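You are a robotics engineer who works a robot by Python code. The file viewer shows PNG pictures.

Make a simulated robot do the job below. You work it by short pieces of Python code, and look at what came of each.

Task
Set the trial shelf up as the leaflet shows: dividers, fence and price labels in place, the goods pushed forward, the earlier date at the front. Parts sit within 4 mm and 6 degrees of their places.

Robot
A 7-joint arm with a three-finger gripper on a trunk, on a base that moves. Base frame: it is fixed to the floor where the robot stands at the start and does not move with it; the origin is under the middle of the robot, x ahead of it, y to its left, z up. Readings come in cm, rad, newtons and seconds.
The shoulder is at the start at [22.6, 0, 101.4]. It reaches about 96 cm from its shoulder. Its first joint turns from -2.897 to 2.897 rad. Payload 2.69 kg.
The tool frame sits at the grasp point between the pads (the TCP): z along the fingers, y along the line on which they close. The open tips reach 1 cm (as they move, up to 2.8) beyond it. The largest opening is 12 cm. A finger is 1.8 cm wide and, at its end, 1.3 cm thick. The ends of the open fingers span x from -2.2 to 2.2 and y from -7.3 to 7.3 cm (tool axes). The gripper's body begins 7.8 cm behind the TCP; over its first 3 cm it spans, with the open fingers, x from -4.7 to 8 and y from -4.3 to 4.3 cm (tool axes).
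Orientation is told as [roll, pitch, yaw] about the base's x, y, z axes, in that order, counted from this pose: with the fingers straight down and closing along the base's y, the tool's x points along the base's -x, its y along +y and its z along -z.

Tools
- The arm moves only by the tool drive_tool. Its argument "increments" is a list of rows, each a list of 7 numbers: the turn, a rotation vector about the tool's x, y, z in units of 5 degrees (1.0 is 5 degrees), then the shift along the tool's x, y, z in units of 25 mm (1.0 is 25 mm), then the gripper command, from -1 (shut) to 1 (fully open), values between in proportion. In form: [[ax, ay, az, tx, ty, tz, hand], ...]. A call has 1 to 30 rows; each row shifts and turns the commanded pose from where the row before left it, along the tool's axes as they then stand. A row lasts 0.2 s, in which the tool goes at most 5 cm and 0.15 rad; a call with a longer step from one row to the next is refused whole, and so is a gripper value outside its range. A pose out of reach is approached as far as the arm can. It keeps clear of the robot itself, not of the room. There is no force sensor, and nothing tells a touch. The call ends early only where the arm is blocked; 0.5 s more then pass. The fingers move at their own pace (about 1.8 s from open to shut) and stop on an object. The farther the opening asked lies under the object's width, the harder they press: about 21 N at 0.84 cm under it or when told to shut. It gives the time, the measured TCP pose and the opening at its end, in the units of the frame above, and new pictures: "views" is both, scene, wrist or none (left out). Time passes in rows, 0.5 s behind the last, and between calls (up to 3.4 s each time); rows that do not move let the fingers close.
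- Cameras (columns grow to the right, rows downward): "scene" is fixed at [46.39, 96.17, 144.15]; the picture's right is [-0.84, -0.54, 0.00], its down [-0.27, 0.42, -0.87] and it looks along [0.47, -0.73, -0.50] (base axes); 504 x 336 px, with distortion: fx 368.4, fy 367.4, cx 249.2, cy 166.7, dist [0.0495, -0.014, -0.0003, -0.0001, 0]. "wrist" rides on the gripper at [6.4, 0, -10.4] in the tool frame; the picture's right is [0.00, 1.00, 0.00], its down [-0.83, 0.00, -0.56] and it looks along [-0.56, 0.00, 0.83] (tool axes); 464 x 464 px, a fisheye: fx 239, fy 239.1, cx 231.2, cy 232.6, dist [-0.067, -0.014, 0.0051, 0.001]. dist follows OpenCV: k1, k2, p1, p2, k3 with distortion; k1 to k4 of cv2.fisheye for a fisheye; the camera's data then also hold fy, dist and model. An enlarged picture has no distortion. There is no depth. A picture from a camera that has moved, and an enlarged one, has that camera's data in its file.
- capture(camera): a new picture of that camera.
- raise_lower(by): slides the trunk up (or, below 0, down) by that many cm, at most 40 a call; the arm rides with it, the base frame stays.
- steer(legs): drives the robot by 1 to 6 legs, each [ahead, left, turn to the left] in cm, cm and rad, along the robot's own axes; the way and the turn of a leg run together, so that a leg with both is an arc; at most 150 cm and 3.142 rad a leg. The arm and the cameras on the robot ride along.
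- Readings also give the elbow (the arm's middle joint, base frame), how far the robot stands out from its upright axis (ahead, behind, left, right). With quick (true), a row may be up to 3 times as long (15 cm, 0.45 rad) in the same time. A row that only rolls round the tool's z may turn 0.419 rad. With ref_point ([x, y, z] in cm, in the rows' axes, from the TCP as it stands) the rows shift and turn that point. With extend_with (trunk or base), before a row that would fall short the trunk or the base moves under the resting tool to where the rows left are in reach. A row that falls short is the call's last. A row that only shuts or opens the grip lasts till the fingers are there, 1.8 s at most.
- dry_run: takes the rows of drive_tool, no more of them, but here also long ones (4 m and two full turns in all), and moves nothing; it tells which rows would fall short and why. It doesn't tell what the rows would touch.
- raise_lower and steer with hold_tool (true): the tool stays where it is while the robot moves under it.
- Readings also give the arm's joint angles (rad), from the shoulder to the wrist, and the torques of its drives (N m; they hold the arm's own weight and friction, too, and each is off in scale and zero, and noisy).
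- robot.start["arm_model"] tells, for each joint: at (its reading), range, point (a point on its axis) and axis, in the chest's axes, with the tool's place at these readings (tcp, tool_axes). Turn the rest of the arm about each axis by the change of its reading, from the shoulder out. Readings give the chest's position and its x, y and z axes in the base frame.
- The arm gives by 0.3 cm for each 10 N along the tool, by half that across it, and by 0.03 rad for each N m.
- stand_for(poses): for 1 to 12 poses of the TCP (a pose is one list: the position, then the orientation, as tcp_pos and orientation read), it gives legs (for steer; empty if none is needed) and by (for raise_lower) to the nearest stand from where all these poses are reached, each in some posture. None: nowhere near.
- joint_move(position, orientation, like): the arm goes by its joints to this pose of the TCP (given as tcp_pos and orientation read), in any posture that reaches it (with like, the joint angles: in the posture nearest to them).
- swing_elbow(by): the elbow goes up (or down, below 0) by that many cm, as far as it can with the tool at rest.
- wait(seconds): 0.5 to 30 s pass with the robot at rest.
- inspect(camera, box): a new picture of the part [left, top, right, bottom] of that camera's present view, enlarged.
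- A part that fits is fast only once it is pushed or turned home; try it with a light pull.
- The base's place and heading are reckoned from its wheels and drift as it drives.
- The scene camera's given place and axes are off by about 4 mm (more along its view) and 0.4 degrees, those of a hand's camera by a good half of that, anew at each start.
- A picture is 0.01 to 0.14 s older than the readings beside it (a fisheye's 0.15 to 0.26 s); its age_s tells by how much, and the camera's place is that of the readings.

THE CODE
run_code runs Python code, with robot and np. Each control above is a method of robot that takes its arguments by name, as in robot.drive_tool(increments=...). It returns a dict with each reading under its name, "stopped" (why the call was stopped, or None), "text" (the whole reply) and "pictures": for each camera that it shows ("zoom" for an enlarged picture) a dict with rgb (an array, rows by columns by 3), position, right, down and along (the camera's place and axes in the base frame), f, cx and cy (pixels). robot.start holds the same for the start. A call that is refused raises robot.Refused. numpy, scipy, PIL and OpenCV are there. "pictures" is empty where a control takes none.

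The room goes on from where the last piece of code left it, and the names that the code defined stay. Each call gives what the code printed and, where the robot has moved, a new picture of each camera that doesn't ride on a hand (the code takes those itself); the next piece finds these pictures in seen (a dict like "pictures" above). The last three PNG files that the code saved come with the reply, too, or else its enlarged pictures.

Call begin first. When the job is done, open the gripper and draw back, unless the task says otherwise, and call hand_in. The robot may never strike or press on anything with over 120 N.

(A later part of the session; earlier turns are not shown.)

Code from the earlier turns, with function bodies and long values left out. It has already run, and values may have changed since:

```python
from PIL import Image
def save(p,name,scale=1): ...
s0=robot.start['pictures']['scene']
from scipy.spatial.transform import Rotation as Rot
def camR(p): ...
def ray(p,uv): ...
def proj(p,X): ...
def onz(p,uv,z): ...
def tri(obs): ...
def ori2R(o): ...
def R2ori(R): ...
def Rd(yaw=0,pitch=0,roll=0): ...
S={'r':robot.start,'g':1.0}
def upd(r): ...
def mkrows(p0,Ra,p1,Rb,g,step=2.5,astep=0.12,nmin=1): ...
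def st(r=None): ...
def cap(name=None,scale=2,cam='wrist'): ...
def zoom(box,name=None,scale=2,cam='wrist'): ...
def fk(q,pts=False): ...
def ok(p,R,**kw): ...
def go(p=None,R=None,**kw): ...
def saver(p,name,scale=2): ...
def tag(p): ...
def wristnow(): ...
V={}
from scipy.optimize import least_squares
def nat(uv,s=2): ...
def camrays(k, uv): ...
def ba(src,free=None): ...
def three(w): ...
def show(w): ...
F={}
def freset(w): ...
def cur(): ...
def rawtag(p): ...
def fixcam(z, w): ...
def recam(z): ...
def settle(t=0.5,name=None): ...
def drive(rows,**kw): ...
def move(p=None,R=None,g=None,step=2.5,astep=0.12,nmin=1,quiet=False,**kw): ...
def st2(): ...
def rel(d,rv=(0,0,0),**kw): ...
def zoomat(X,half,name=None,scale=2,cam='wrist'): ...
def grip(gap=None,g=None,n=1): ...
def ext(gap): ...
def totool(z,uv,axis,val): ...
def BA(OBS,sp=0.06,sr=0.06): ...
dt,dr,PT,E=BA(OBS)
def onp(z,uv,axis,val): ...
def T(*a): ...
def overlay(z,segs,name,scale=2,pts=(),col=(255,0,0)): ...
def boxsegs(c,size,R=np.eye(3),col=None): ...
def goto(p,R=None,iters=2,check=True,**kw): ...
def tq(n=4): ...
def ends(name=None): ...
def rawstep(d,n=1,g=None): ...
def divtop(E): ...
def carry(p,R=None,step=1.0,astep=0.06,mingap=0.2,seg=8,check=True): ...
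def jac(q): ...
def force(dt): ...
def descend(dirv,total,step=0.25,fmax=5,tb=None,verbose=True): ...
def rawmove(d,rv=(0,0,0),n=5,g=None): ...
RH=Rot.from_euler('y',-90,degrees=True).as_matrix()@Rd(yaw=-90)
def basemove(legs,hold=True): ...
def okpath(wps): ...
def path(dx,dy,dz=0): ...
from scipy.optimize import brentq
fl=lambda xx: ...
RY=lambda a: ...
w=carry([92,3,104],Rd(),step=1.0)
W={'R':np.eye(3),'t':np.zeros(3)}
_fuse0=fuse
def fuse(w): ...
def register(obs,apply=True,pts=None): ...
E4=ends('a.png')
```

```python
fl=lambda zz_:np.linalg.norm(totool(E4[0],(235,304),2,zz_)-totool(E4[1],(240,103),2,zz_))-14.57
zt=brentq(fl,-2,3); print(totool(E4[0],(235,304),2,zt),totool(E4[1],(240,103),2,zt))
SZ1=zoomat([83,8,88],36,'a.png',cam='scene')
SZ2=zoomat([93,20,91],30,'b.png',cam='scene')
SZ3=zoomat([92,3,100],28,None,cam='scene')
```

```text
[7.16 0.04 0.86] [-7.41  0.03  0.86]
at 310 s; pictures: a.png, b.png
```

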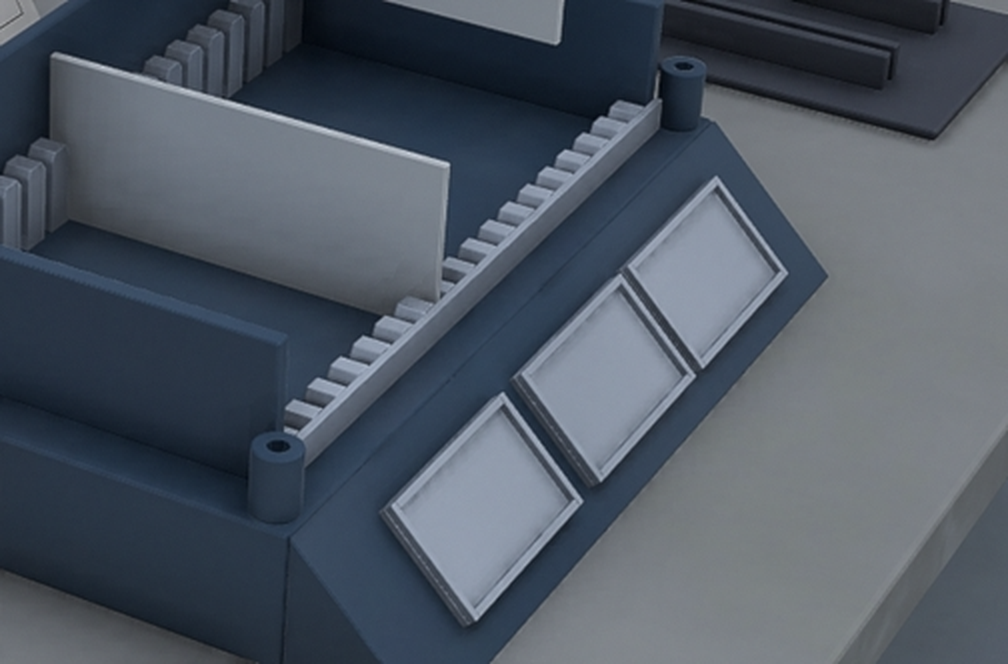

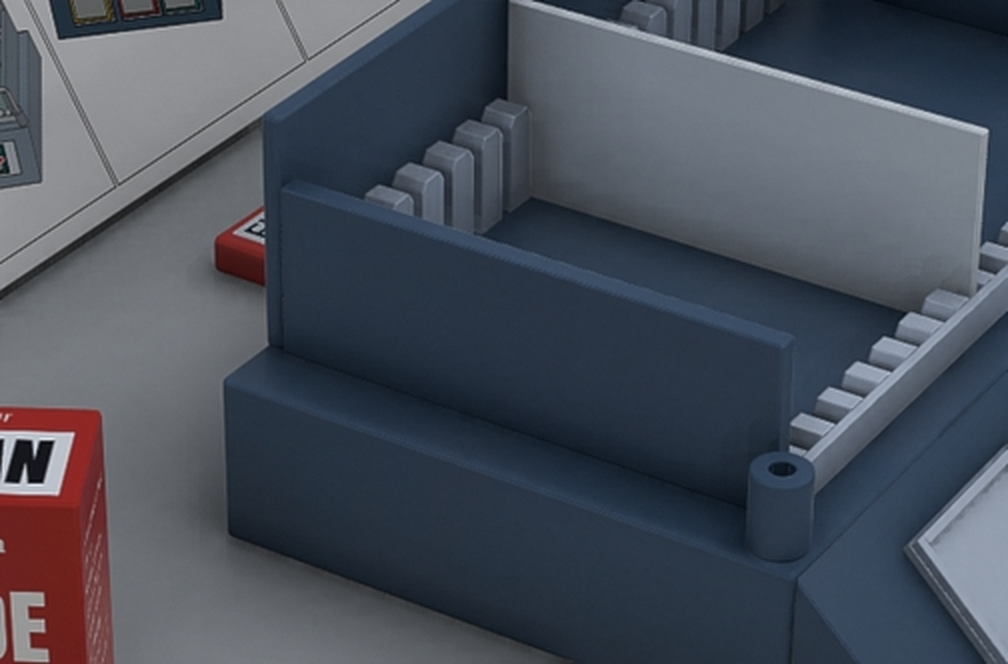

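```python
PT['BLo']=np.array([100.82,21.3,96.68])
so=[(SZ1,dict(SL=(278,446),SR=(683,66),FR=(829,275),Gtr=(717,177),Gbr=(788,273),Gbl=(704,367),Gtl=(627,268),Rtr=(620,275),Rbr=(695,376),Rbl=(600,481),Rtl=(519,378),Ytr=(503,393),Ybr=(583,501),Ybl=(474,619),Ytl=(387,510),WLo=(277,345),TL=(293,540))),(SZ2,dict(SL=(782,469),WLo=(780,347),BLo=(263,118)))]
L=[(PT[n],ray(z,nat(uv))) for z,o in so for n,uv in o.items()]; SP0=np.array(s0['position']); SR0=camR(s0).copy()
def f(x):
    R=Rot.from_rotvec(x[3:]).as_matrix()
    return np.r_[np.concatenate([np.cross(R@d,(X-SP0-x[:3])/np.linalg.norm(X-SP0-x[:3]))/0.0005 for X,d in L]),x[:3]/0.6,x[3:]/0.008]
s=least_squares(f,np.zeros(6)); print(s.x[:3],np.degrees(s.x[3:]),np.sqrt(np.mean(s.fun[:-6]**2)*3)*0.5)
SPc=SP0+s.x[:3]; SRc=Rot.from_rotvec(s.x[3:]).as_matrix()@SR0
def fixscene(z): z['position']=SPc.copy(); z['right'],z['down'],z['along']=SRc.T; return z
s0=fixscene(dict(s0))
_zoomat=zoomat
def zoomat(X,half,name=None,scale=2,cam='wrist'):
    z=_zoomat(X,half,name,scale,cam); return fixscene(z) if cam=='scene' else z
fixscene(SZ3)
for u in [(280,207),(790,325),(773,542),(274,414)]:
    X=onp(SZ3,u,1,F['p'][1]+0.2); print(X,F['R'].T@(X-F['p']))
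w=goto(np.array([92.2,2.98,101]),Rd(),step=0.6)
w=goto(np.array([92.71,2.98,100.2]),Rd(),step=0.4)
K3=zoomat([85.5,3,91],45,'a.png'); zoomat([93,3,94],28,'b.png',cam='scene');
```

```text
[-0.24  0.07  0.89] [-0.07 -0.28  0.55] 0.5844198643494463
[ 99.71   3.36 103.12] [-7.3   0.2   0.84]
[ 85.23   3.36 103.11] [7.18 0.2  0.85]
[85.18  3.36 97.24] [7.23 0.18 6.73]
[99.74  3.36 97.23] [-7.33  0.18  6.73]
t 313.7 P [ 92.18   2.97 100.99] ori [ 0.06  0.   -0.02] gap 0.35 q [ 0.91  1.93 -1.29  1.83 -1.15  1.73 -2.15] inn [-0.07 -0.02 -0.04] [ 0.19  0.01 -0.06]
innovation [ 0.01 -0.02 -0.07] [-0.02  0.31  0.33]
t 317.4 P [ 92.72   2.96 100.13] ori [-0.02  0.31  0.33] gap 0.35 q [ 0.9   1.92 -1.31  1.81 -1.16  1.73 -2.16] inn [ 0.01 -0.02 -0.07] [-0.02  0.31  0.33]
at 317 s; pictures: scene, a.png, b.png
```

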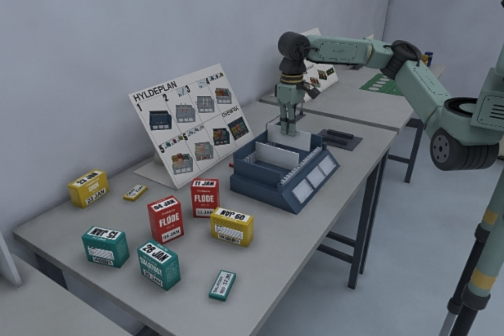

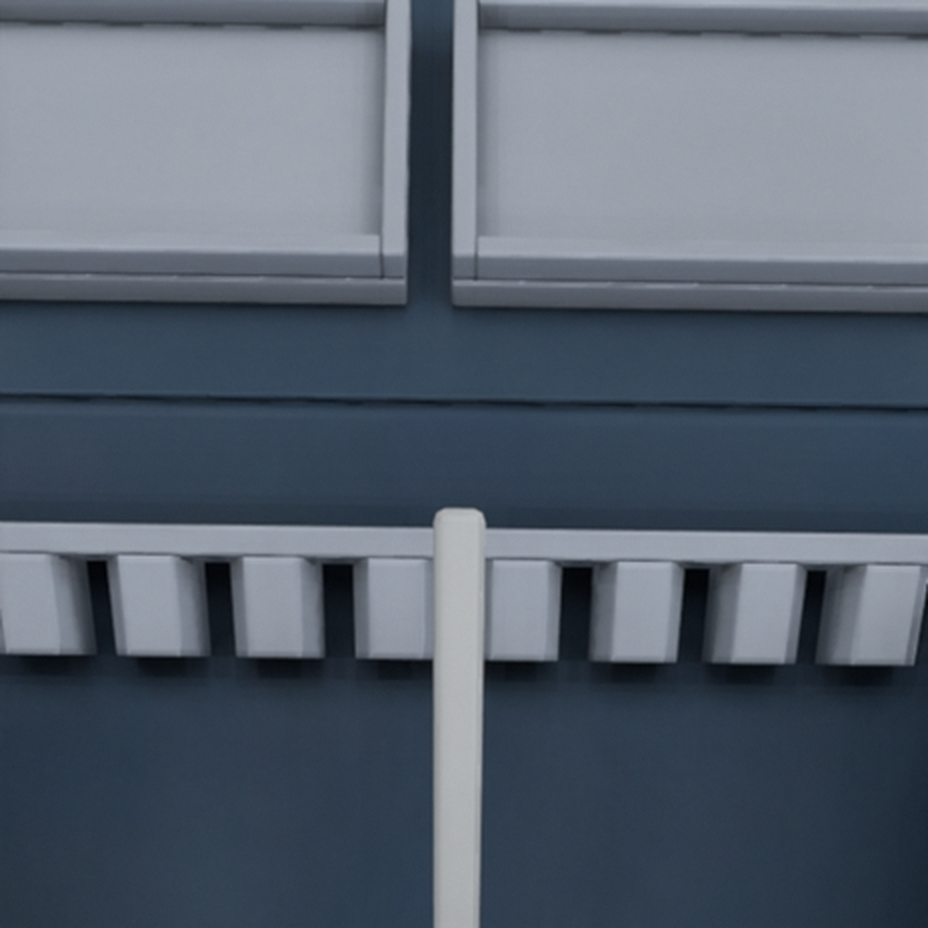

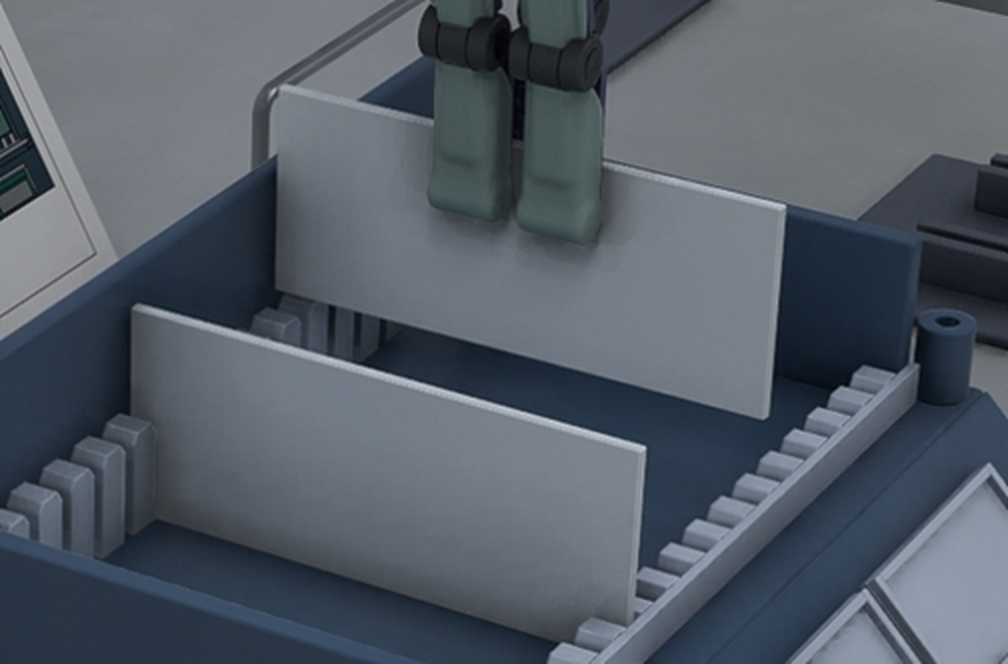

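```python
w=goto(np.array([92.73,2.97,99.9]),Rd(),iters=1)
d,f=descend([0,0,-1],3.9,0.3,5)
zoomat([93,3,92],28,'b.png',cam='scene');
```

```text
t 319.3 P [92.73  2.97 99.92] ori [-0.01 -0.04 -0.01] gap 0.35 q [ 0.9   1.92 -1.31  1.82 -1.17  1.72 -2.15] inn [0.01 0.   0.05] [-0.03 -0.11 -0.02]
0.3 cmd [92.73  2.97 99.62] tcp [92.37  2.97 99.72] F [ 0.32 -0.09  0.16 -0.    0.15  0.02] gap 0.35
0.6 cmd [92.73  2.97 99.32] tcp [92.4   2.9  99.38] F [ 0.02 -0.49 -0.62  0.06  0.01 -0.01] gap 0.35
0.9 cmd [92.73  2.97 99.02] tcp [92.33  2.9  99.08] F [ 0.69  0.14  0.63 -0.03  0.18  0.03] gap 0.35
1.2 cmd [92.73  2.97 98.72] tcp [92.35  2.89 98.81] F [ 0.41  0.7   0.25 -0.2   0.36 -0.  ] gap 0.35
1.5 cmd [92.73  2.97 98.42] tcp [92.45  2.87 98.46] F [-0.82  0.06 -0.22  0.03 -0.26 -0.02] gap 0.35
1.8 cmd [92.73  2.97 98.12] tcp [92.43  2.89 98.18] F [-0.44 -0.32 -0.41  0.11 -0.18 -0.02] gap 0.35
2.1 cmd [92.73  2.97 97.82] tcp [92.25  2.9  98.06] F [ 1.3   0.17  0.54 -0.03  0.26  0.02] gap 0.35
2.4 cmd [92.73  2.97 97.52] tcp [92.32  2.91 97.6 ] F [ 0.99  0.09  0.12 -0.02  0.22  0.01] gap 0.35
2.7 cmd [92.73  2.97 97.22] tcp [92.31  2.92 97.34] F [ 0.46 -0.6   0.29 -0.02  0.15  0.04] gap 0.35
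3.0 cmd [92.73  2.97 96.92] tcp [92.42  2.91 97.03] F [ 0.27  0.11 -0.04 -0.04  0.01  0.02] gap 0.35
3.3 cmd [92.73  2.97 96.62] tcp [92.28  2.89 96.81] F [-1.03 -0.6   1.93  0.13 -0.14 -0.04] gap 0.35
3.6 cmd [92.73  2.97 96.32] tcp [92.27  3.01 96.67] F [-3.28 -1.76  7.56  0.16 -0.32 -0.02] gap 0.35
at 333 s; pictures: scene, b.png
```

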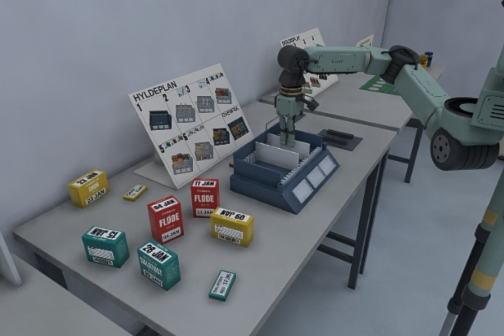

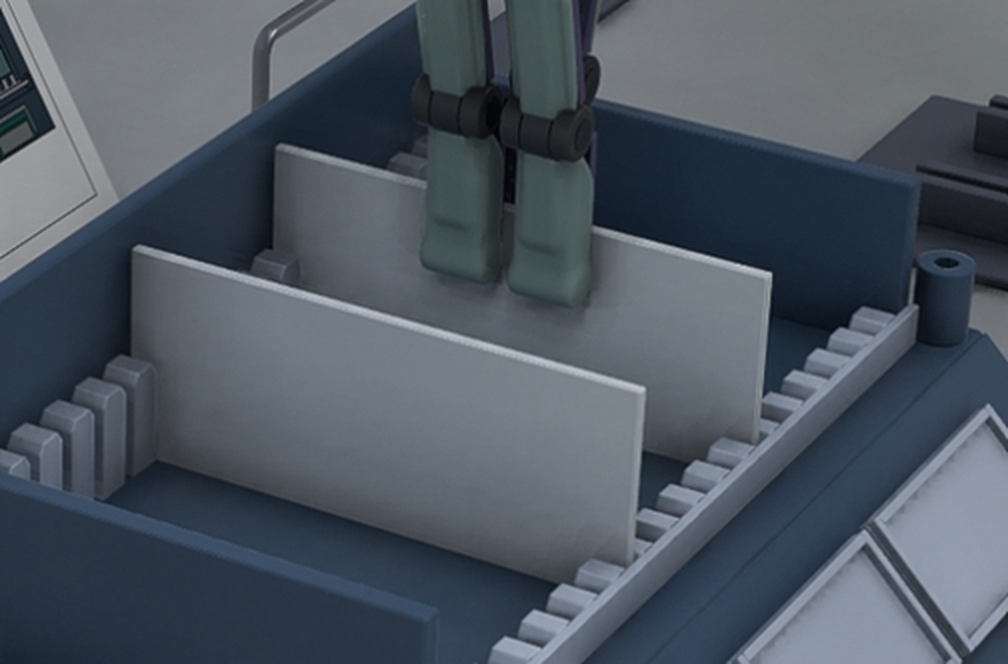

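```python
rawstep([0,0,0.3],2); w=grip(2.0); w=rel([0,0,7.5],step=1.5)
w=go([91,6.7,105],Rd(),g=1); z=zoomat([92,6.7,92],95,'a.png')
w=go([101,-21,104],Rd()); w=rel([0,0,-0.5]); save(w,'b.png',2); V['O']=w
V['O1']=zoomat([106,-21,89],130,'c.png')
```

```text
t 336.5 P [ 92.77   2.95 104.14] ori [-0.05 -0.1  -0.  ] gap 2.0 q [ 0.89  1.97 -1.26  1.75 -1.12  1.78 -2.18] inn [-0.01 -0.02 -0.06] [ 0.03 -0.02 -0.05]
t 337.9 P [ 90.99   6.76 105.03] ori [ 0.07  0.05 -0.05] gap 11.98 q [ 0.83  2.   -1.25  1.78 -1.07  1.77 -2.08] inn [-0.02  0.11  0.04] [ 0.11  0.08 -0.08]
t 341.3 P [100.92 -20.96 103.87] ori [-0.2  -0.04 -0.02] gap 11.98 q [ 1.03  1.88 -1.33  1.27 -1.34  1.88 -2.83] inn [-0.08  0.05 -0.14] [-0.21 -0.04 -0.02]
t 342.2 P [100.93 -21.   103.45] ori [-0.19 -0.04 -0.02] gap 11.98 q [ 1.03  1.87 -1.33  1.28 -1.34  1.88 -2.83] inn [ 0.02 -0.09  0.15] [ 0.03 -0.   -0.  ]
at 342 s; pictures: scene, a.png, b.png, c.png
```

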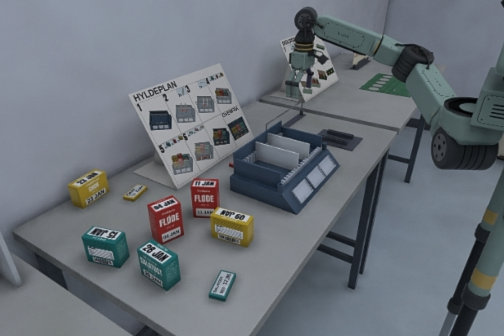

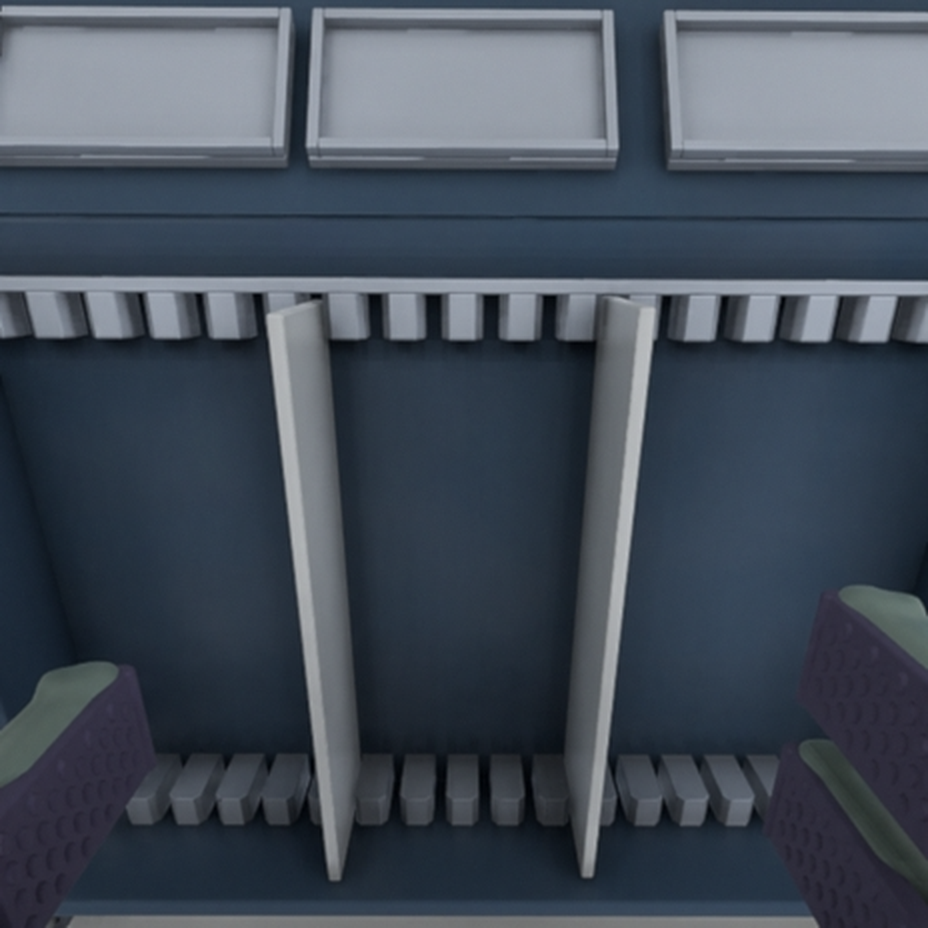

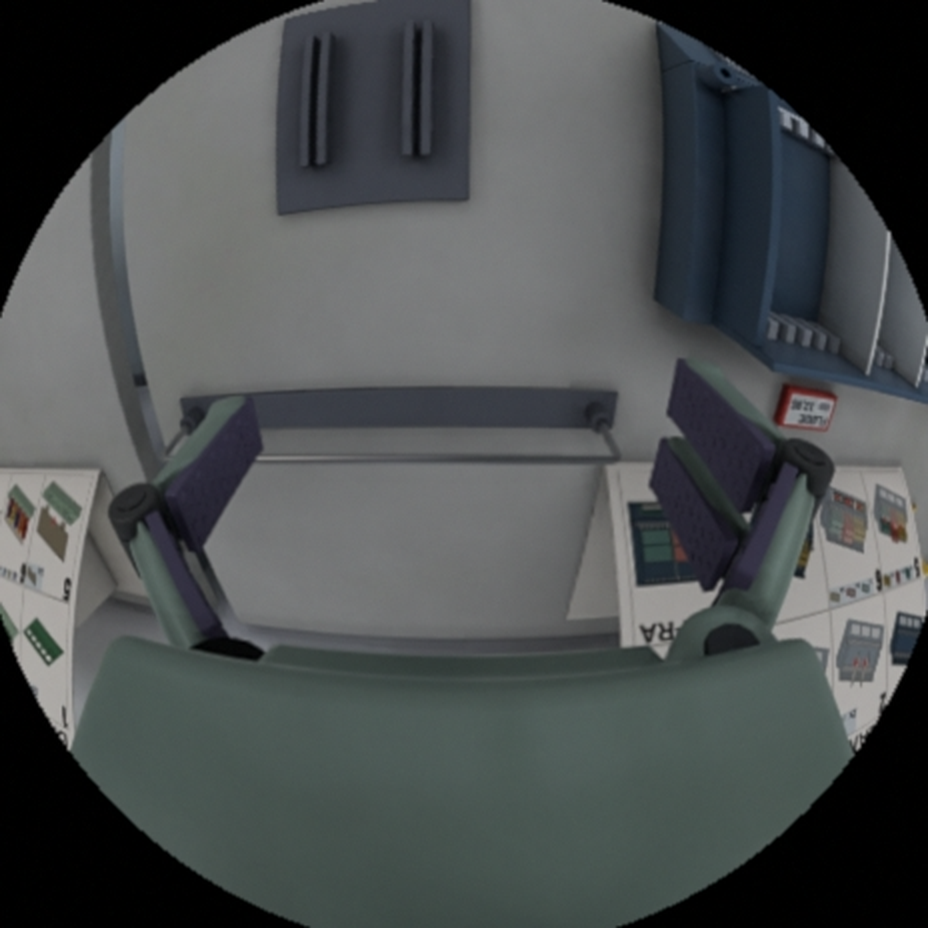

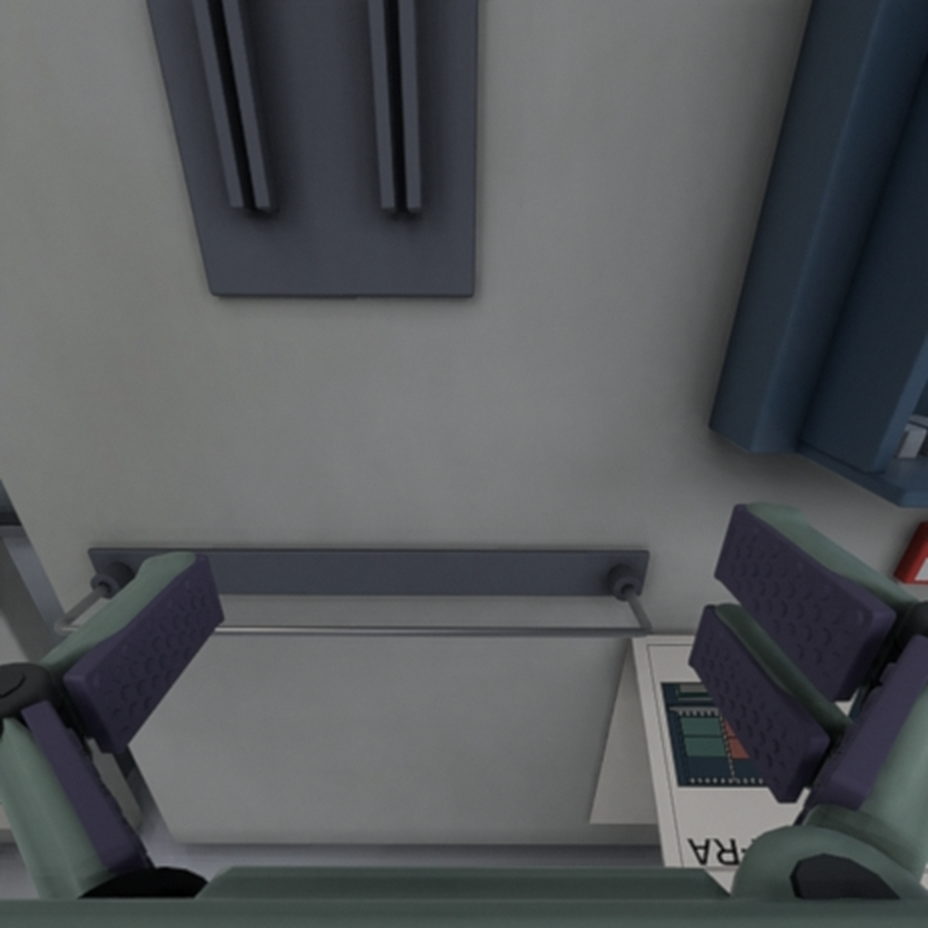

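```python
V['O2']=zoomat([107,-11,89],28,None); V['O3']=zoomat([107,-41,89],25,None)
Image.fromarray(np.hstack([V['O2']['rgb'],V['O3']['rgb']]).astype(np.uint8)).save('a.png')
w=go([104,-22,102],Rd(yaw=-90)); w=rel([0,0,-0.5]); V['P']=w; save(w,'b.png',2)
V['P2']=zoomat([107,-11,89],28,None); V['P3']=zoomat([107,-41,89],25,None)
Image.fromarray(np.hstack([V['P2']['rgb'],V['P3']['rgb']]).astype(np.uint8)).save('c.png')
```

```text
t 346.0 P [104.07 -22.08 102.25] ori [ -0.11  -0.03 -90.02] gap 11.98 q [ 0.95  1.92 -1.48  1.12 -1.29  1.81 -1.36] inn [ 0.07 -0.09  0.27] [-0.03  0.12 -0.02]
t 346.9 P [104.09 -22.05 101.77] ori [ -0.11  -0.   -90.  ] gap 11.98 q [ 0.96  1.92 -1.48  1.13 -1.29  1.8  -1.36] inn [0.04 0.05 0.03] [ 0.06 -0.01  0.04]
at 347 s; pictures: scene, a.png, b.png, c.png
```

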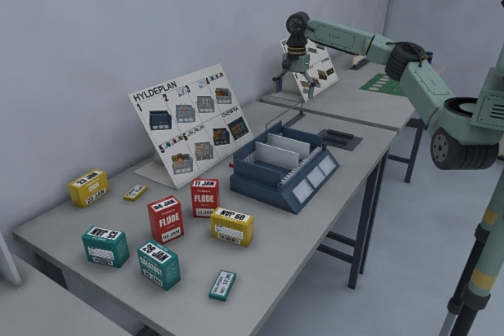

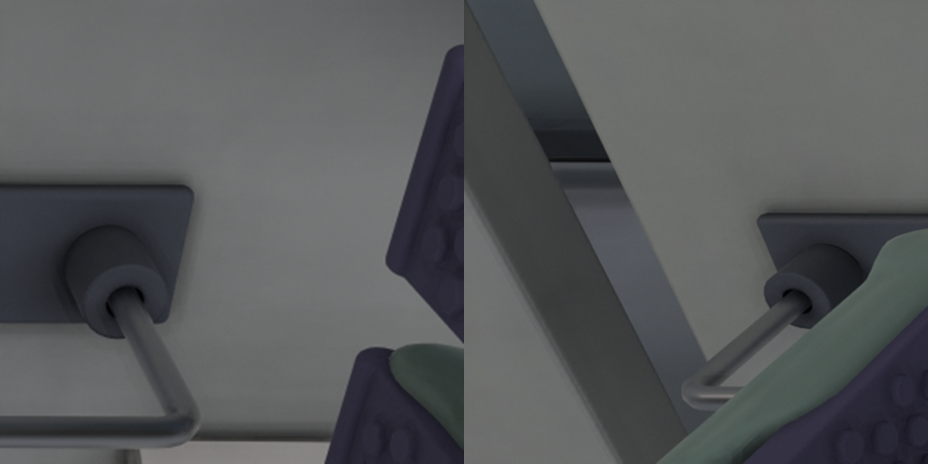

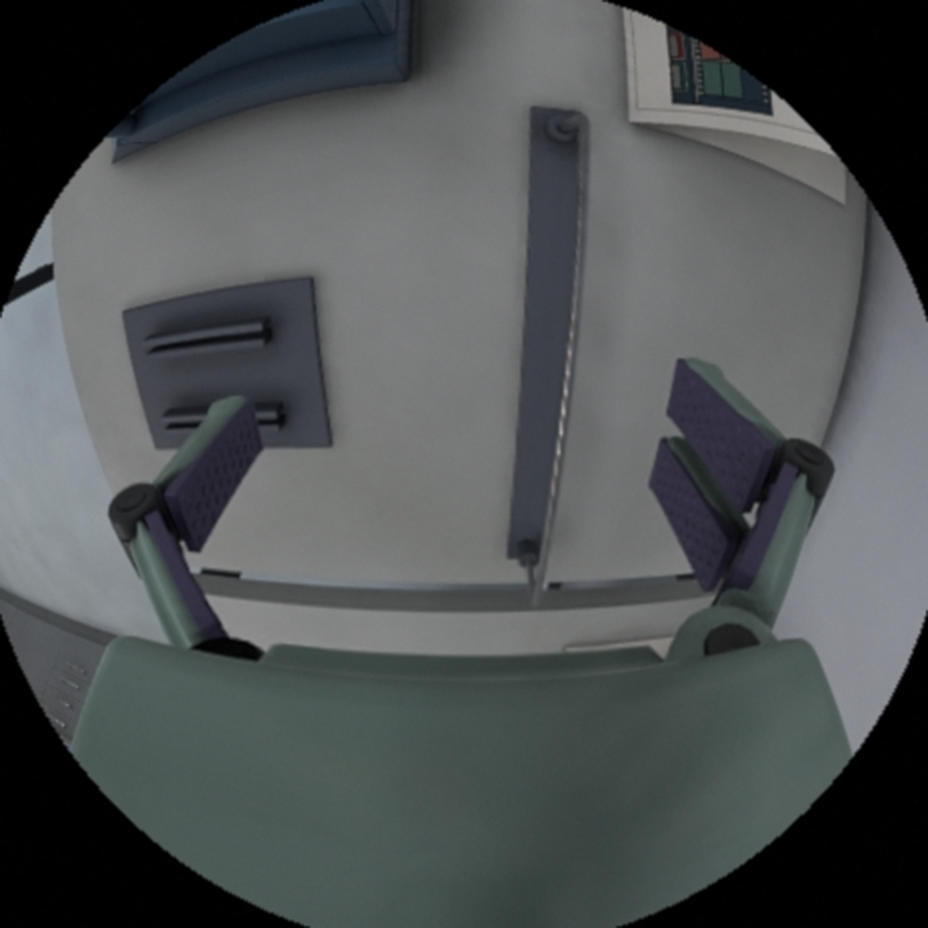

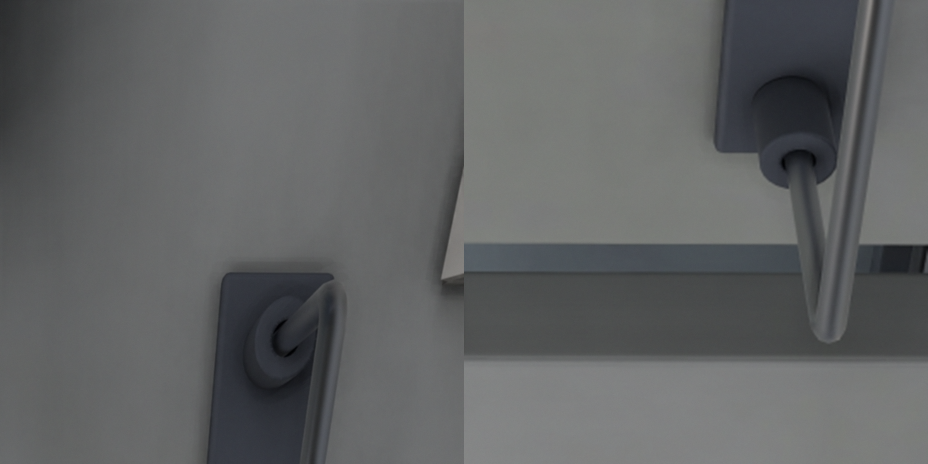

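```python
for a,b in [(('O2',(126,301)),('P2',(286,337))),(('O3',(333,302)),('P3',(334,162))),(('O2',(190,431)),('P2',(336,288))),(('O3',(222,397)),('P3',(364,333))),(('O2',(191,187)),('P2',(224,275)))]:
    print(tri([(V[a[0]],a[1]),(V[b[0]],b[1])]))
print('wire dia',np.linalg.norm(onz(V['P2'],(306,420),92.4)-onz(V['P2'],(333,420),92.4)))
print('hole',np.linalg.norm(onp(V['H3'],(599,735),2,92.03)-onp(V['H3'],(641,722),2,92.03)),np.linalg.norm(onp(V['B1'],(510,457),2,92.03)-onp(V['B1'],(532,457),2,92.03)))
```

```text
(array([109.33, -11.59,  86.85]), array([0.01, 0.01]))
(array([109.31, -41.33,  87.16]), array([0.01, 0.01]))
(array([109.35, -11.59,  91.29]), array([0.05, 0.05]))
(array([109.39, -41.46,  91.37]), array([0.04, 0.04]))
(array([107.89, -10.07,  84.84]), array([0.02, 0.02]))
wire dia 0.5671988440598412
hole 0.6900539452029859 0.6666154177132086
at 347 s; pictures: none, as the robot has not moved
```

```python
RF=Rd(yaw=-90)
w=goto(np.array([109.36,-26.5,96]),RF,g=2.5/6-1,step=1.5)
w=goto(np.array([109.36,-26.5,92.9]),RF,step=0.8); 
z=zoomat([109.35,-25,91.3],110); 
overlay(z,[[F['p']+F['R']@[15,0,1.57],F['p']+F['R']@[-15,0,1.57],(0,255,0)]],'a.png')
zoomat([109,-26,90],30,'b.png',cam='scene');
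```

```text
t 351.1 P [109.38 -26.46  95.98] ori [ -0.08  -0.04 -90.02] gap 2.46 q [ 0.79  1.82 -1.58  0.78 -1.39  1.75 -1.57] inn [ 0.06  0.11 -0.07] [-0.11  0.22 -0.06]
t 354.7 P [109.37 -26.46  92.9 ] ori [  0.08   0.06 -90.  ] gap 2.46 q [ 0.82  1.78 -1.58  0.85 -1.4   1.7  -1.54] inn [ 0.03  0.13 -0.01] [ 0.18 -0.23  0.  ]
at 355 s; pictures: scene, a.png, b.png
```

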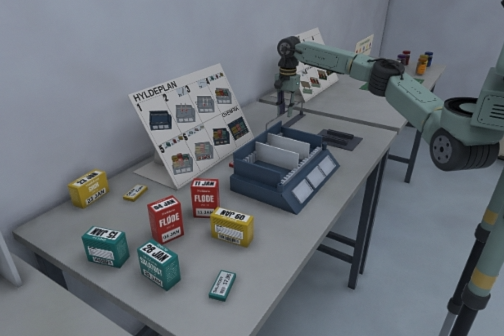

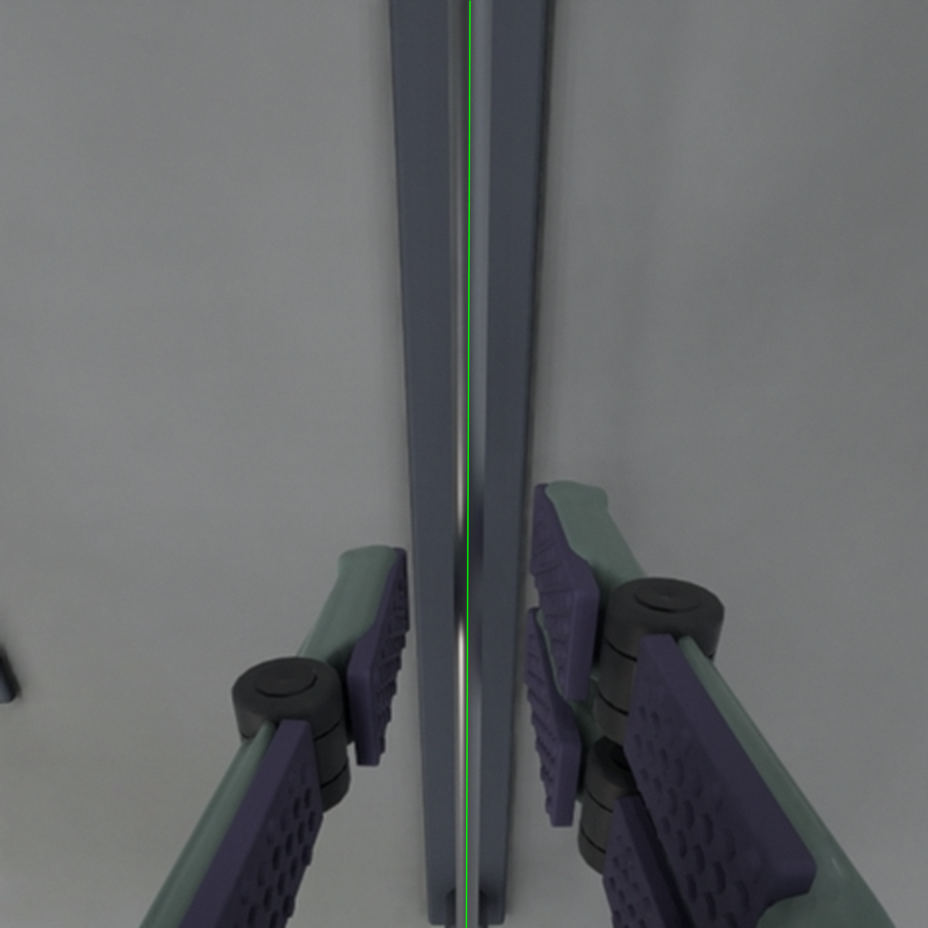

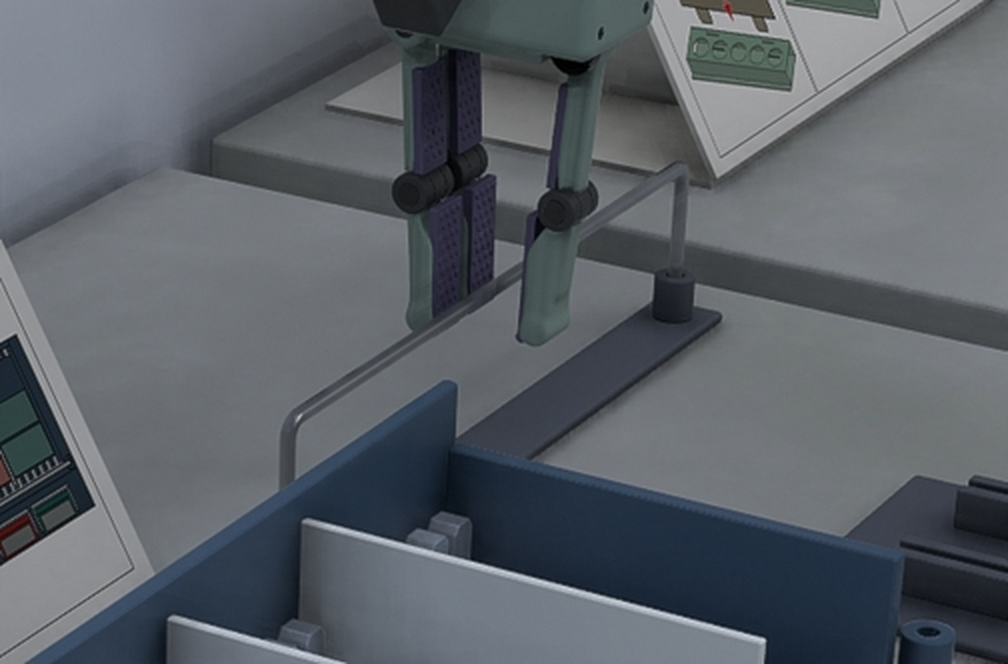

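```python
rel([0,0,-0.4]); w=grip(1.1); w=grip(g=-1); w=grip(g=-1,n=2); st2()
FG0=(F['p'].copy(),F['R'].copy())
d,f=descend([0,0,1],2.5,0.5,7)
w=carry(F['p']+[0,0,3],RF,step=0.7); st2(); save(w,'a.png',2)
zoomat([109,-26,94],30,'b.png',cam='scene');
```

```text
t 355.7 P [109.36 -26.45  92.48] ori [  0.12   0.1  -90.  ] gap 2.46 q [ 0.83  1.77 -1.58  0.86 -1.41  1.69 -1.54] inn [-0.03  0.05 -0.06] [ 0.13 -0.14  0.01]
t 359.1 P [109.36 -26.45  92.48] ori [  0.12   0.1  -90.  ] gap 0.5 q [ 0.83  1.77 -1.58  0.86 -1.41  1.69 -1.54] inn [-0.02  0.04 -0.04] [ 0.09 -0.1   0.02]
0.5 cmd [109.36 -26.45  92.98] tcp [109.08 -26.47  92.84] F [ 1.74 -0.29 -0.05  0.09  0.43  0.  ] gap 0.5
1.0 cmd [109.36 -26.45  93.48] tcp [109.05 -26.45  93.34] F [-1.8   0.59 -0.63 -0.11 -0.47 -0.02] gap 0.5
1.5 cmd [109.36 -26.45  93.98] tcp [109.01 -26.44  93.97] F [-1.31  0.39 -0.54 -0.08 -0.34 -0.02] gap 0.5
2.0 cmd [109.36 -26.45  94.48] tcp [109.04 -26.42  94.44] F [-0.99  0.43 -1.07 -0.08 -0.28 -0.04] gap 0.5
2.5 cmd [109.36 -26.45  94.98] tcp [109.03 -26.4   95.01] F [ 0.37  0.12 -0.47 -0.02  0.07 -0.02] gap 0.5
t 367.8 P [109.33 -26.43  97.97] ori [ -0.11  -0.04 -90.02] gap 0.5 q [ 0.77  1.84 -1.57  0.74 -1.39  1.78 -1.59] inn [-0.05  0.03 -0.02] [-0.07  0.18 -0.03]
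at 368 s; pictures: scene, a.png, b.png
```

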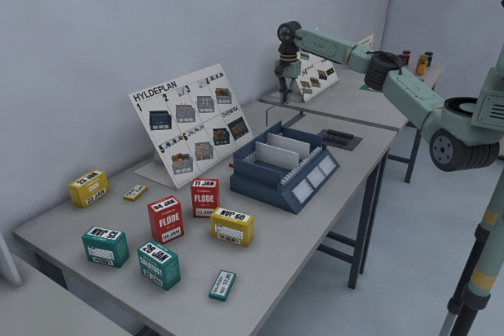

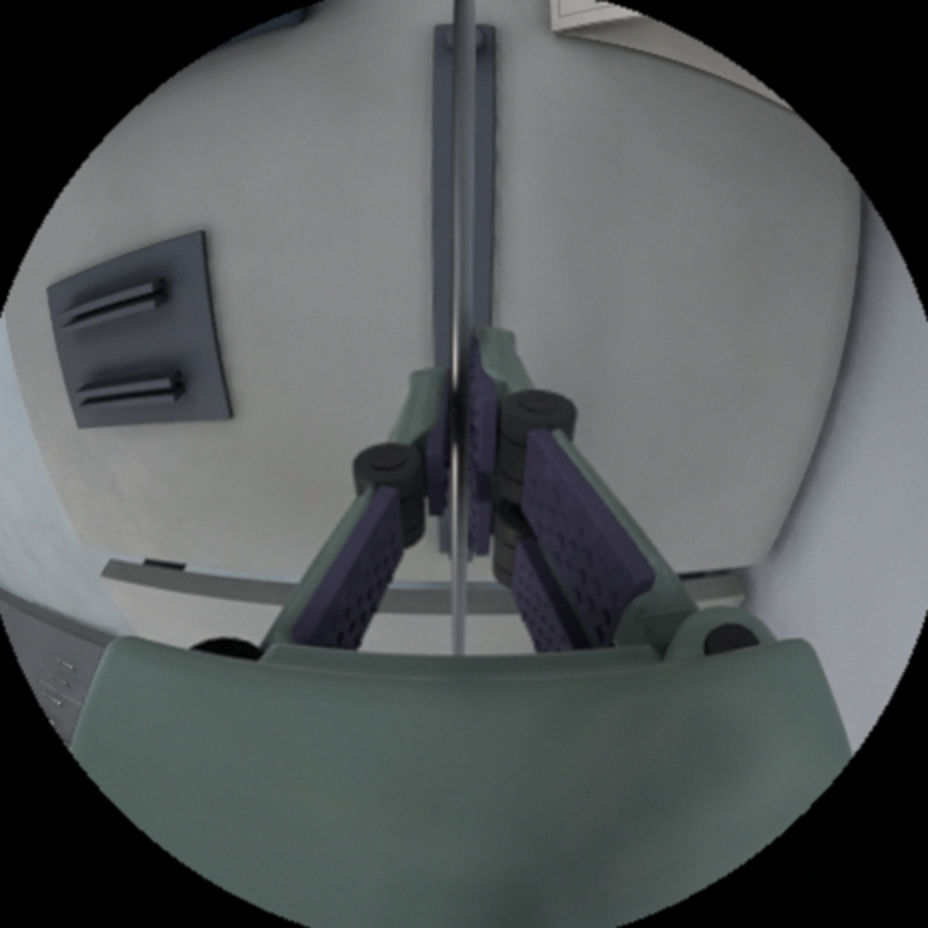

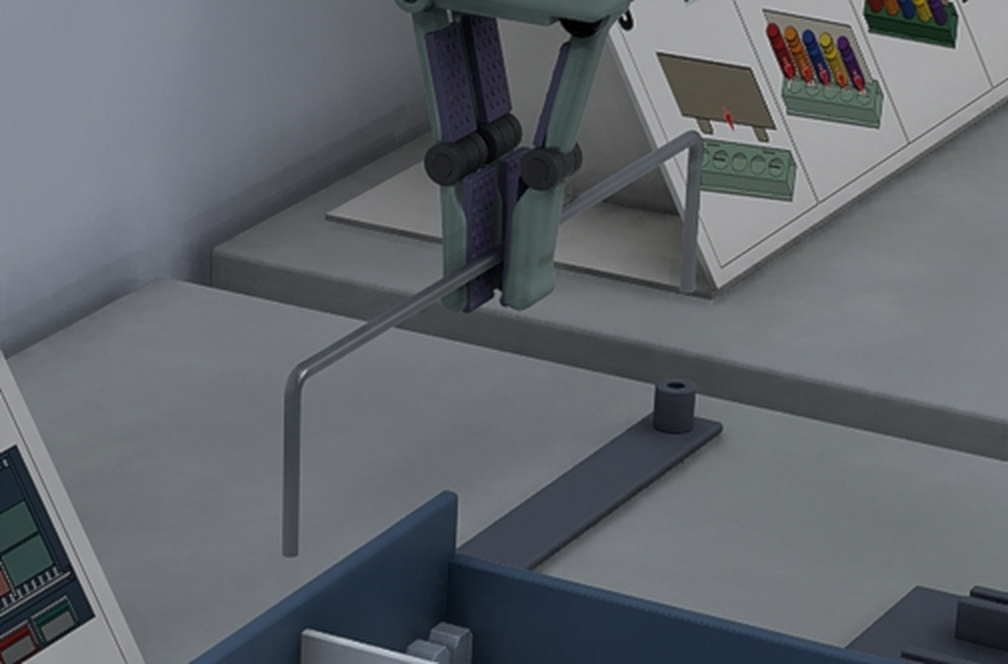

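```python
carry([106,-26.5,101],RF); carry([84,-26.5,103],RF,step=1.2); carry([83.8,7.45,103],RF,step=1.2)
w=goto(np.array([84.82,7.45,100.2]),RF,step=0.5); save(w,'a.png',2)
def sockviews(n1='b.png',n2='c.png'):
    a=zoomat(PT['SL']+[0,0,1],9,None,cam='scene'); b=zoomat(PT['SR']+[0,0,1],9,None,cam='scene')
    Image.fromarray(np.hstack([a['rgb'],b['rgb']]).astype(np.uint8)).save(n1)
    c=zoomat(PT['SL'],22); d=zoomat(PT['SR']+[0,0,1],18)
    Image.fromarray(np.hstack([c['rgb'],d['rgb']]).astype(np.uint8)).save(n2)
    return a,b,c,d
SV=sockviews()
```

```text
t 389.9 P [ 84.82   7.43 100.22] ori [ -0.02  -0.09 -90.03] gap 0.5 q [ 0.92  1.96 -1.23  2.05 -1.07  1.67 -0.35] inn [ 0.01 -0.07  0.05] [-0.26  0.06 -0.08]
at 390 s; pictures: scene, a.png, b.png, c.png
```

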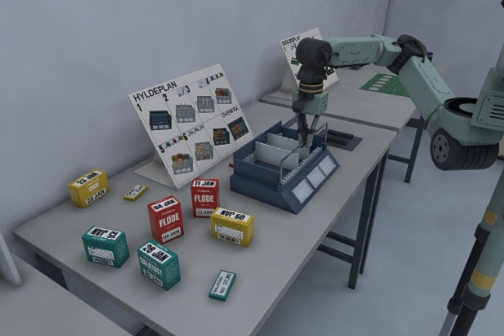

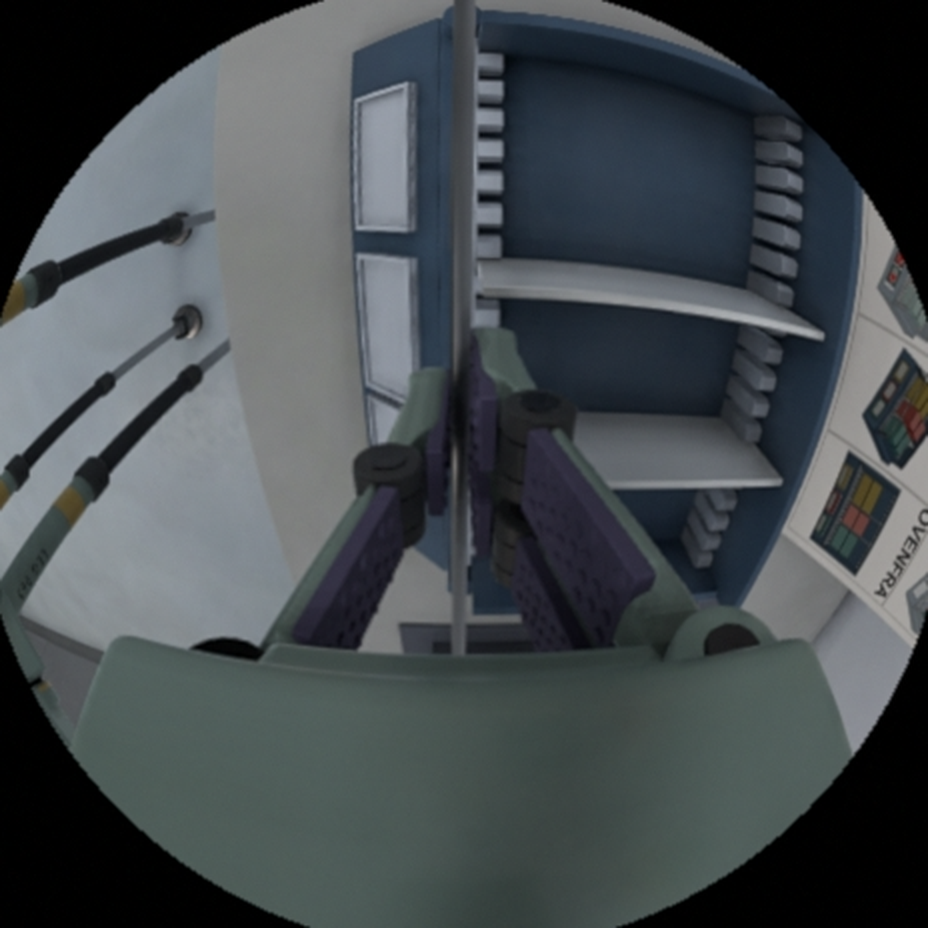

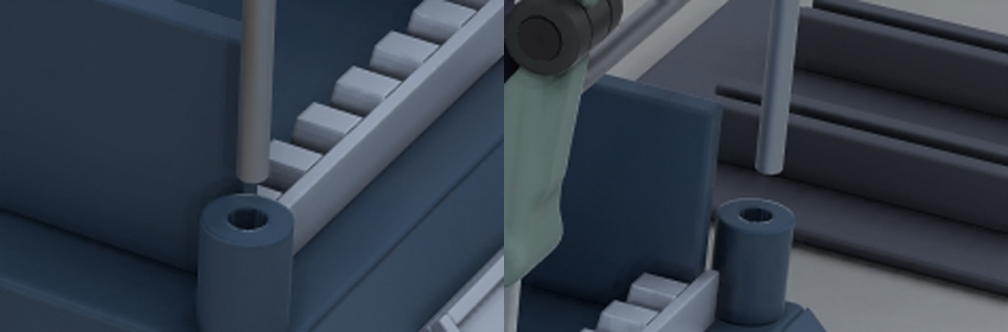

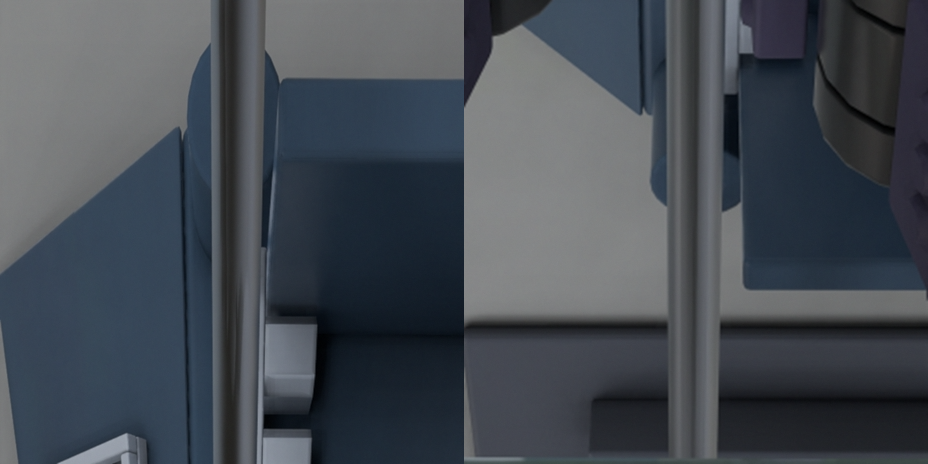

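```python
rawmove([0.11,0.08,-0.65],(0,0,0.15),n=3); w=settle(); st2()
def sockviews(n1='b.png',n2='c.png'):
    a=zoomat(PT['SL']+[0,0,0.5],7,None,cam='scene'); b=zoomat(PT['SR']+[0,0,0.5],7,None,cam='scene')
    im=np.hstack([a['rgb'][:,126:378],b['rgb'][:,126:378]]).astype(np.uint8)
    Image.fromarray(im).resize((1008,664),Image.LANCZOS).save(n1)
    c=zoomat(PT['SL'],22); d=zoomat(PT['SR']+[0,0,1],18)
    Image.fromarray(np.hstack([c['rgb'],d['rgb']]).astype(np.uint8)).save(n2)
    return a,b,c,d
SV=sockviews(); print(SV[0]['f'],SV[0]['rgb'].shape)
```

```text
t 391.3 P [84.96  7.51 99.54] ori [ -0.04  -0.14 -89.96] gap 0.5 q [ 0.92  1.95 -1.25  2.06 -1.08  1.66 -0.35] inn [ 0.09  0.02 -0.08] [-0.15  0.07 -0.25]
5770.2 (332, 504, 3)
at 391 s; pictures: scene, b.png, c.png
```

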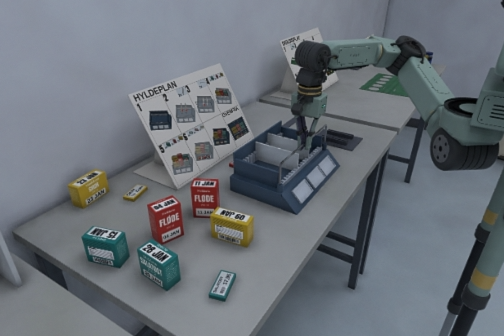

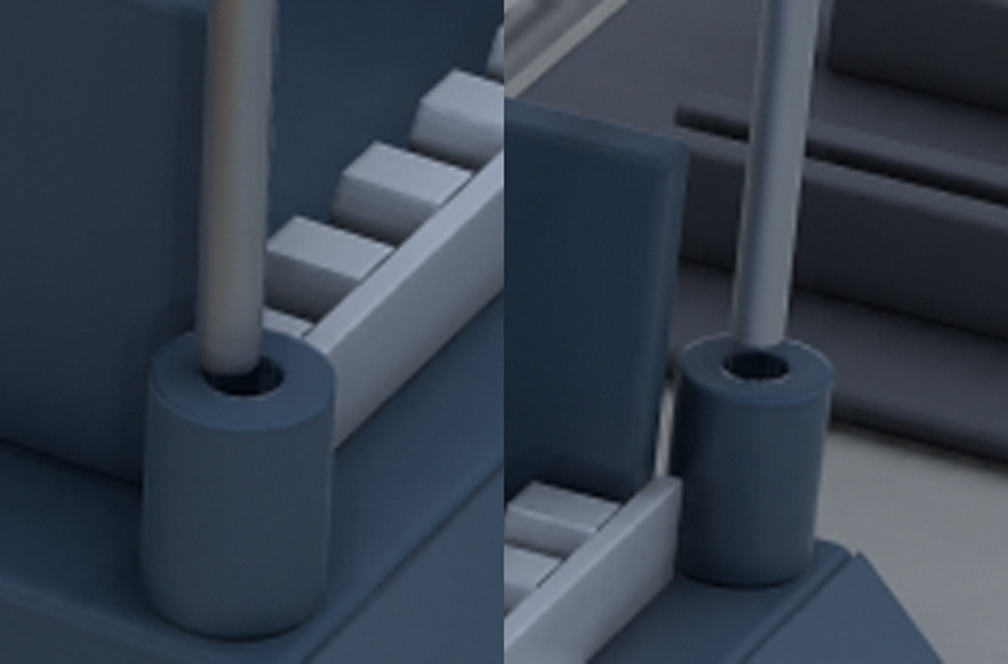

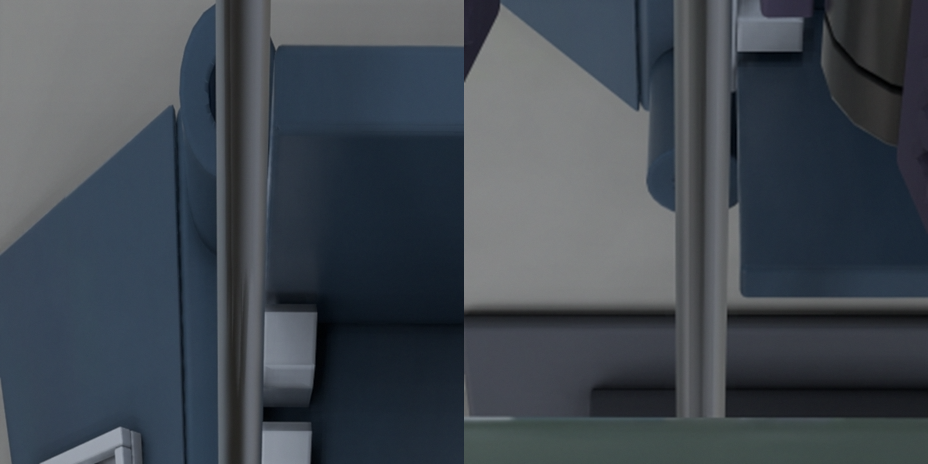

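```python
rawmove([-0.075,0,-0.05],(0.2,0,0.2),n=2); w=settle(); st2(); SV=sockviews()
```

```text
t 392.6 P [84.89  7.5  99.46] ori [ -0.12   0.08 -89.72] gap 0.5 q [ 0.92  1.94 -1.24  2.06 -1.08  1.66 -0.36] inn [ 0.03 -0.02 -0.11] [0.06 0.27 0.13]
at 393 s; pictures: scene, b.png, c.png
```

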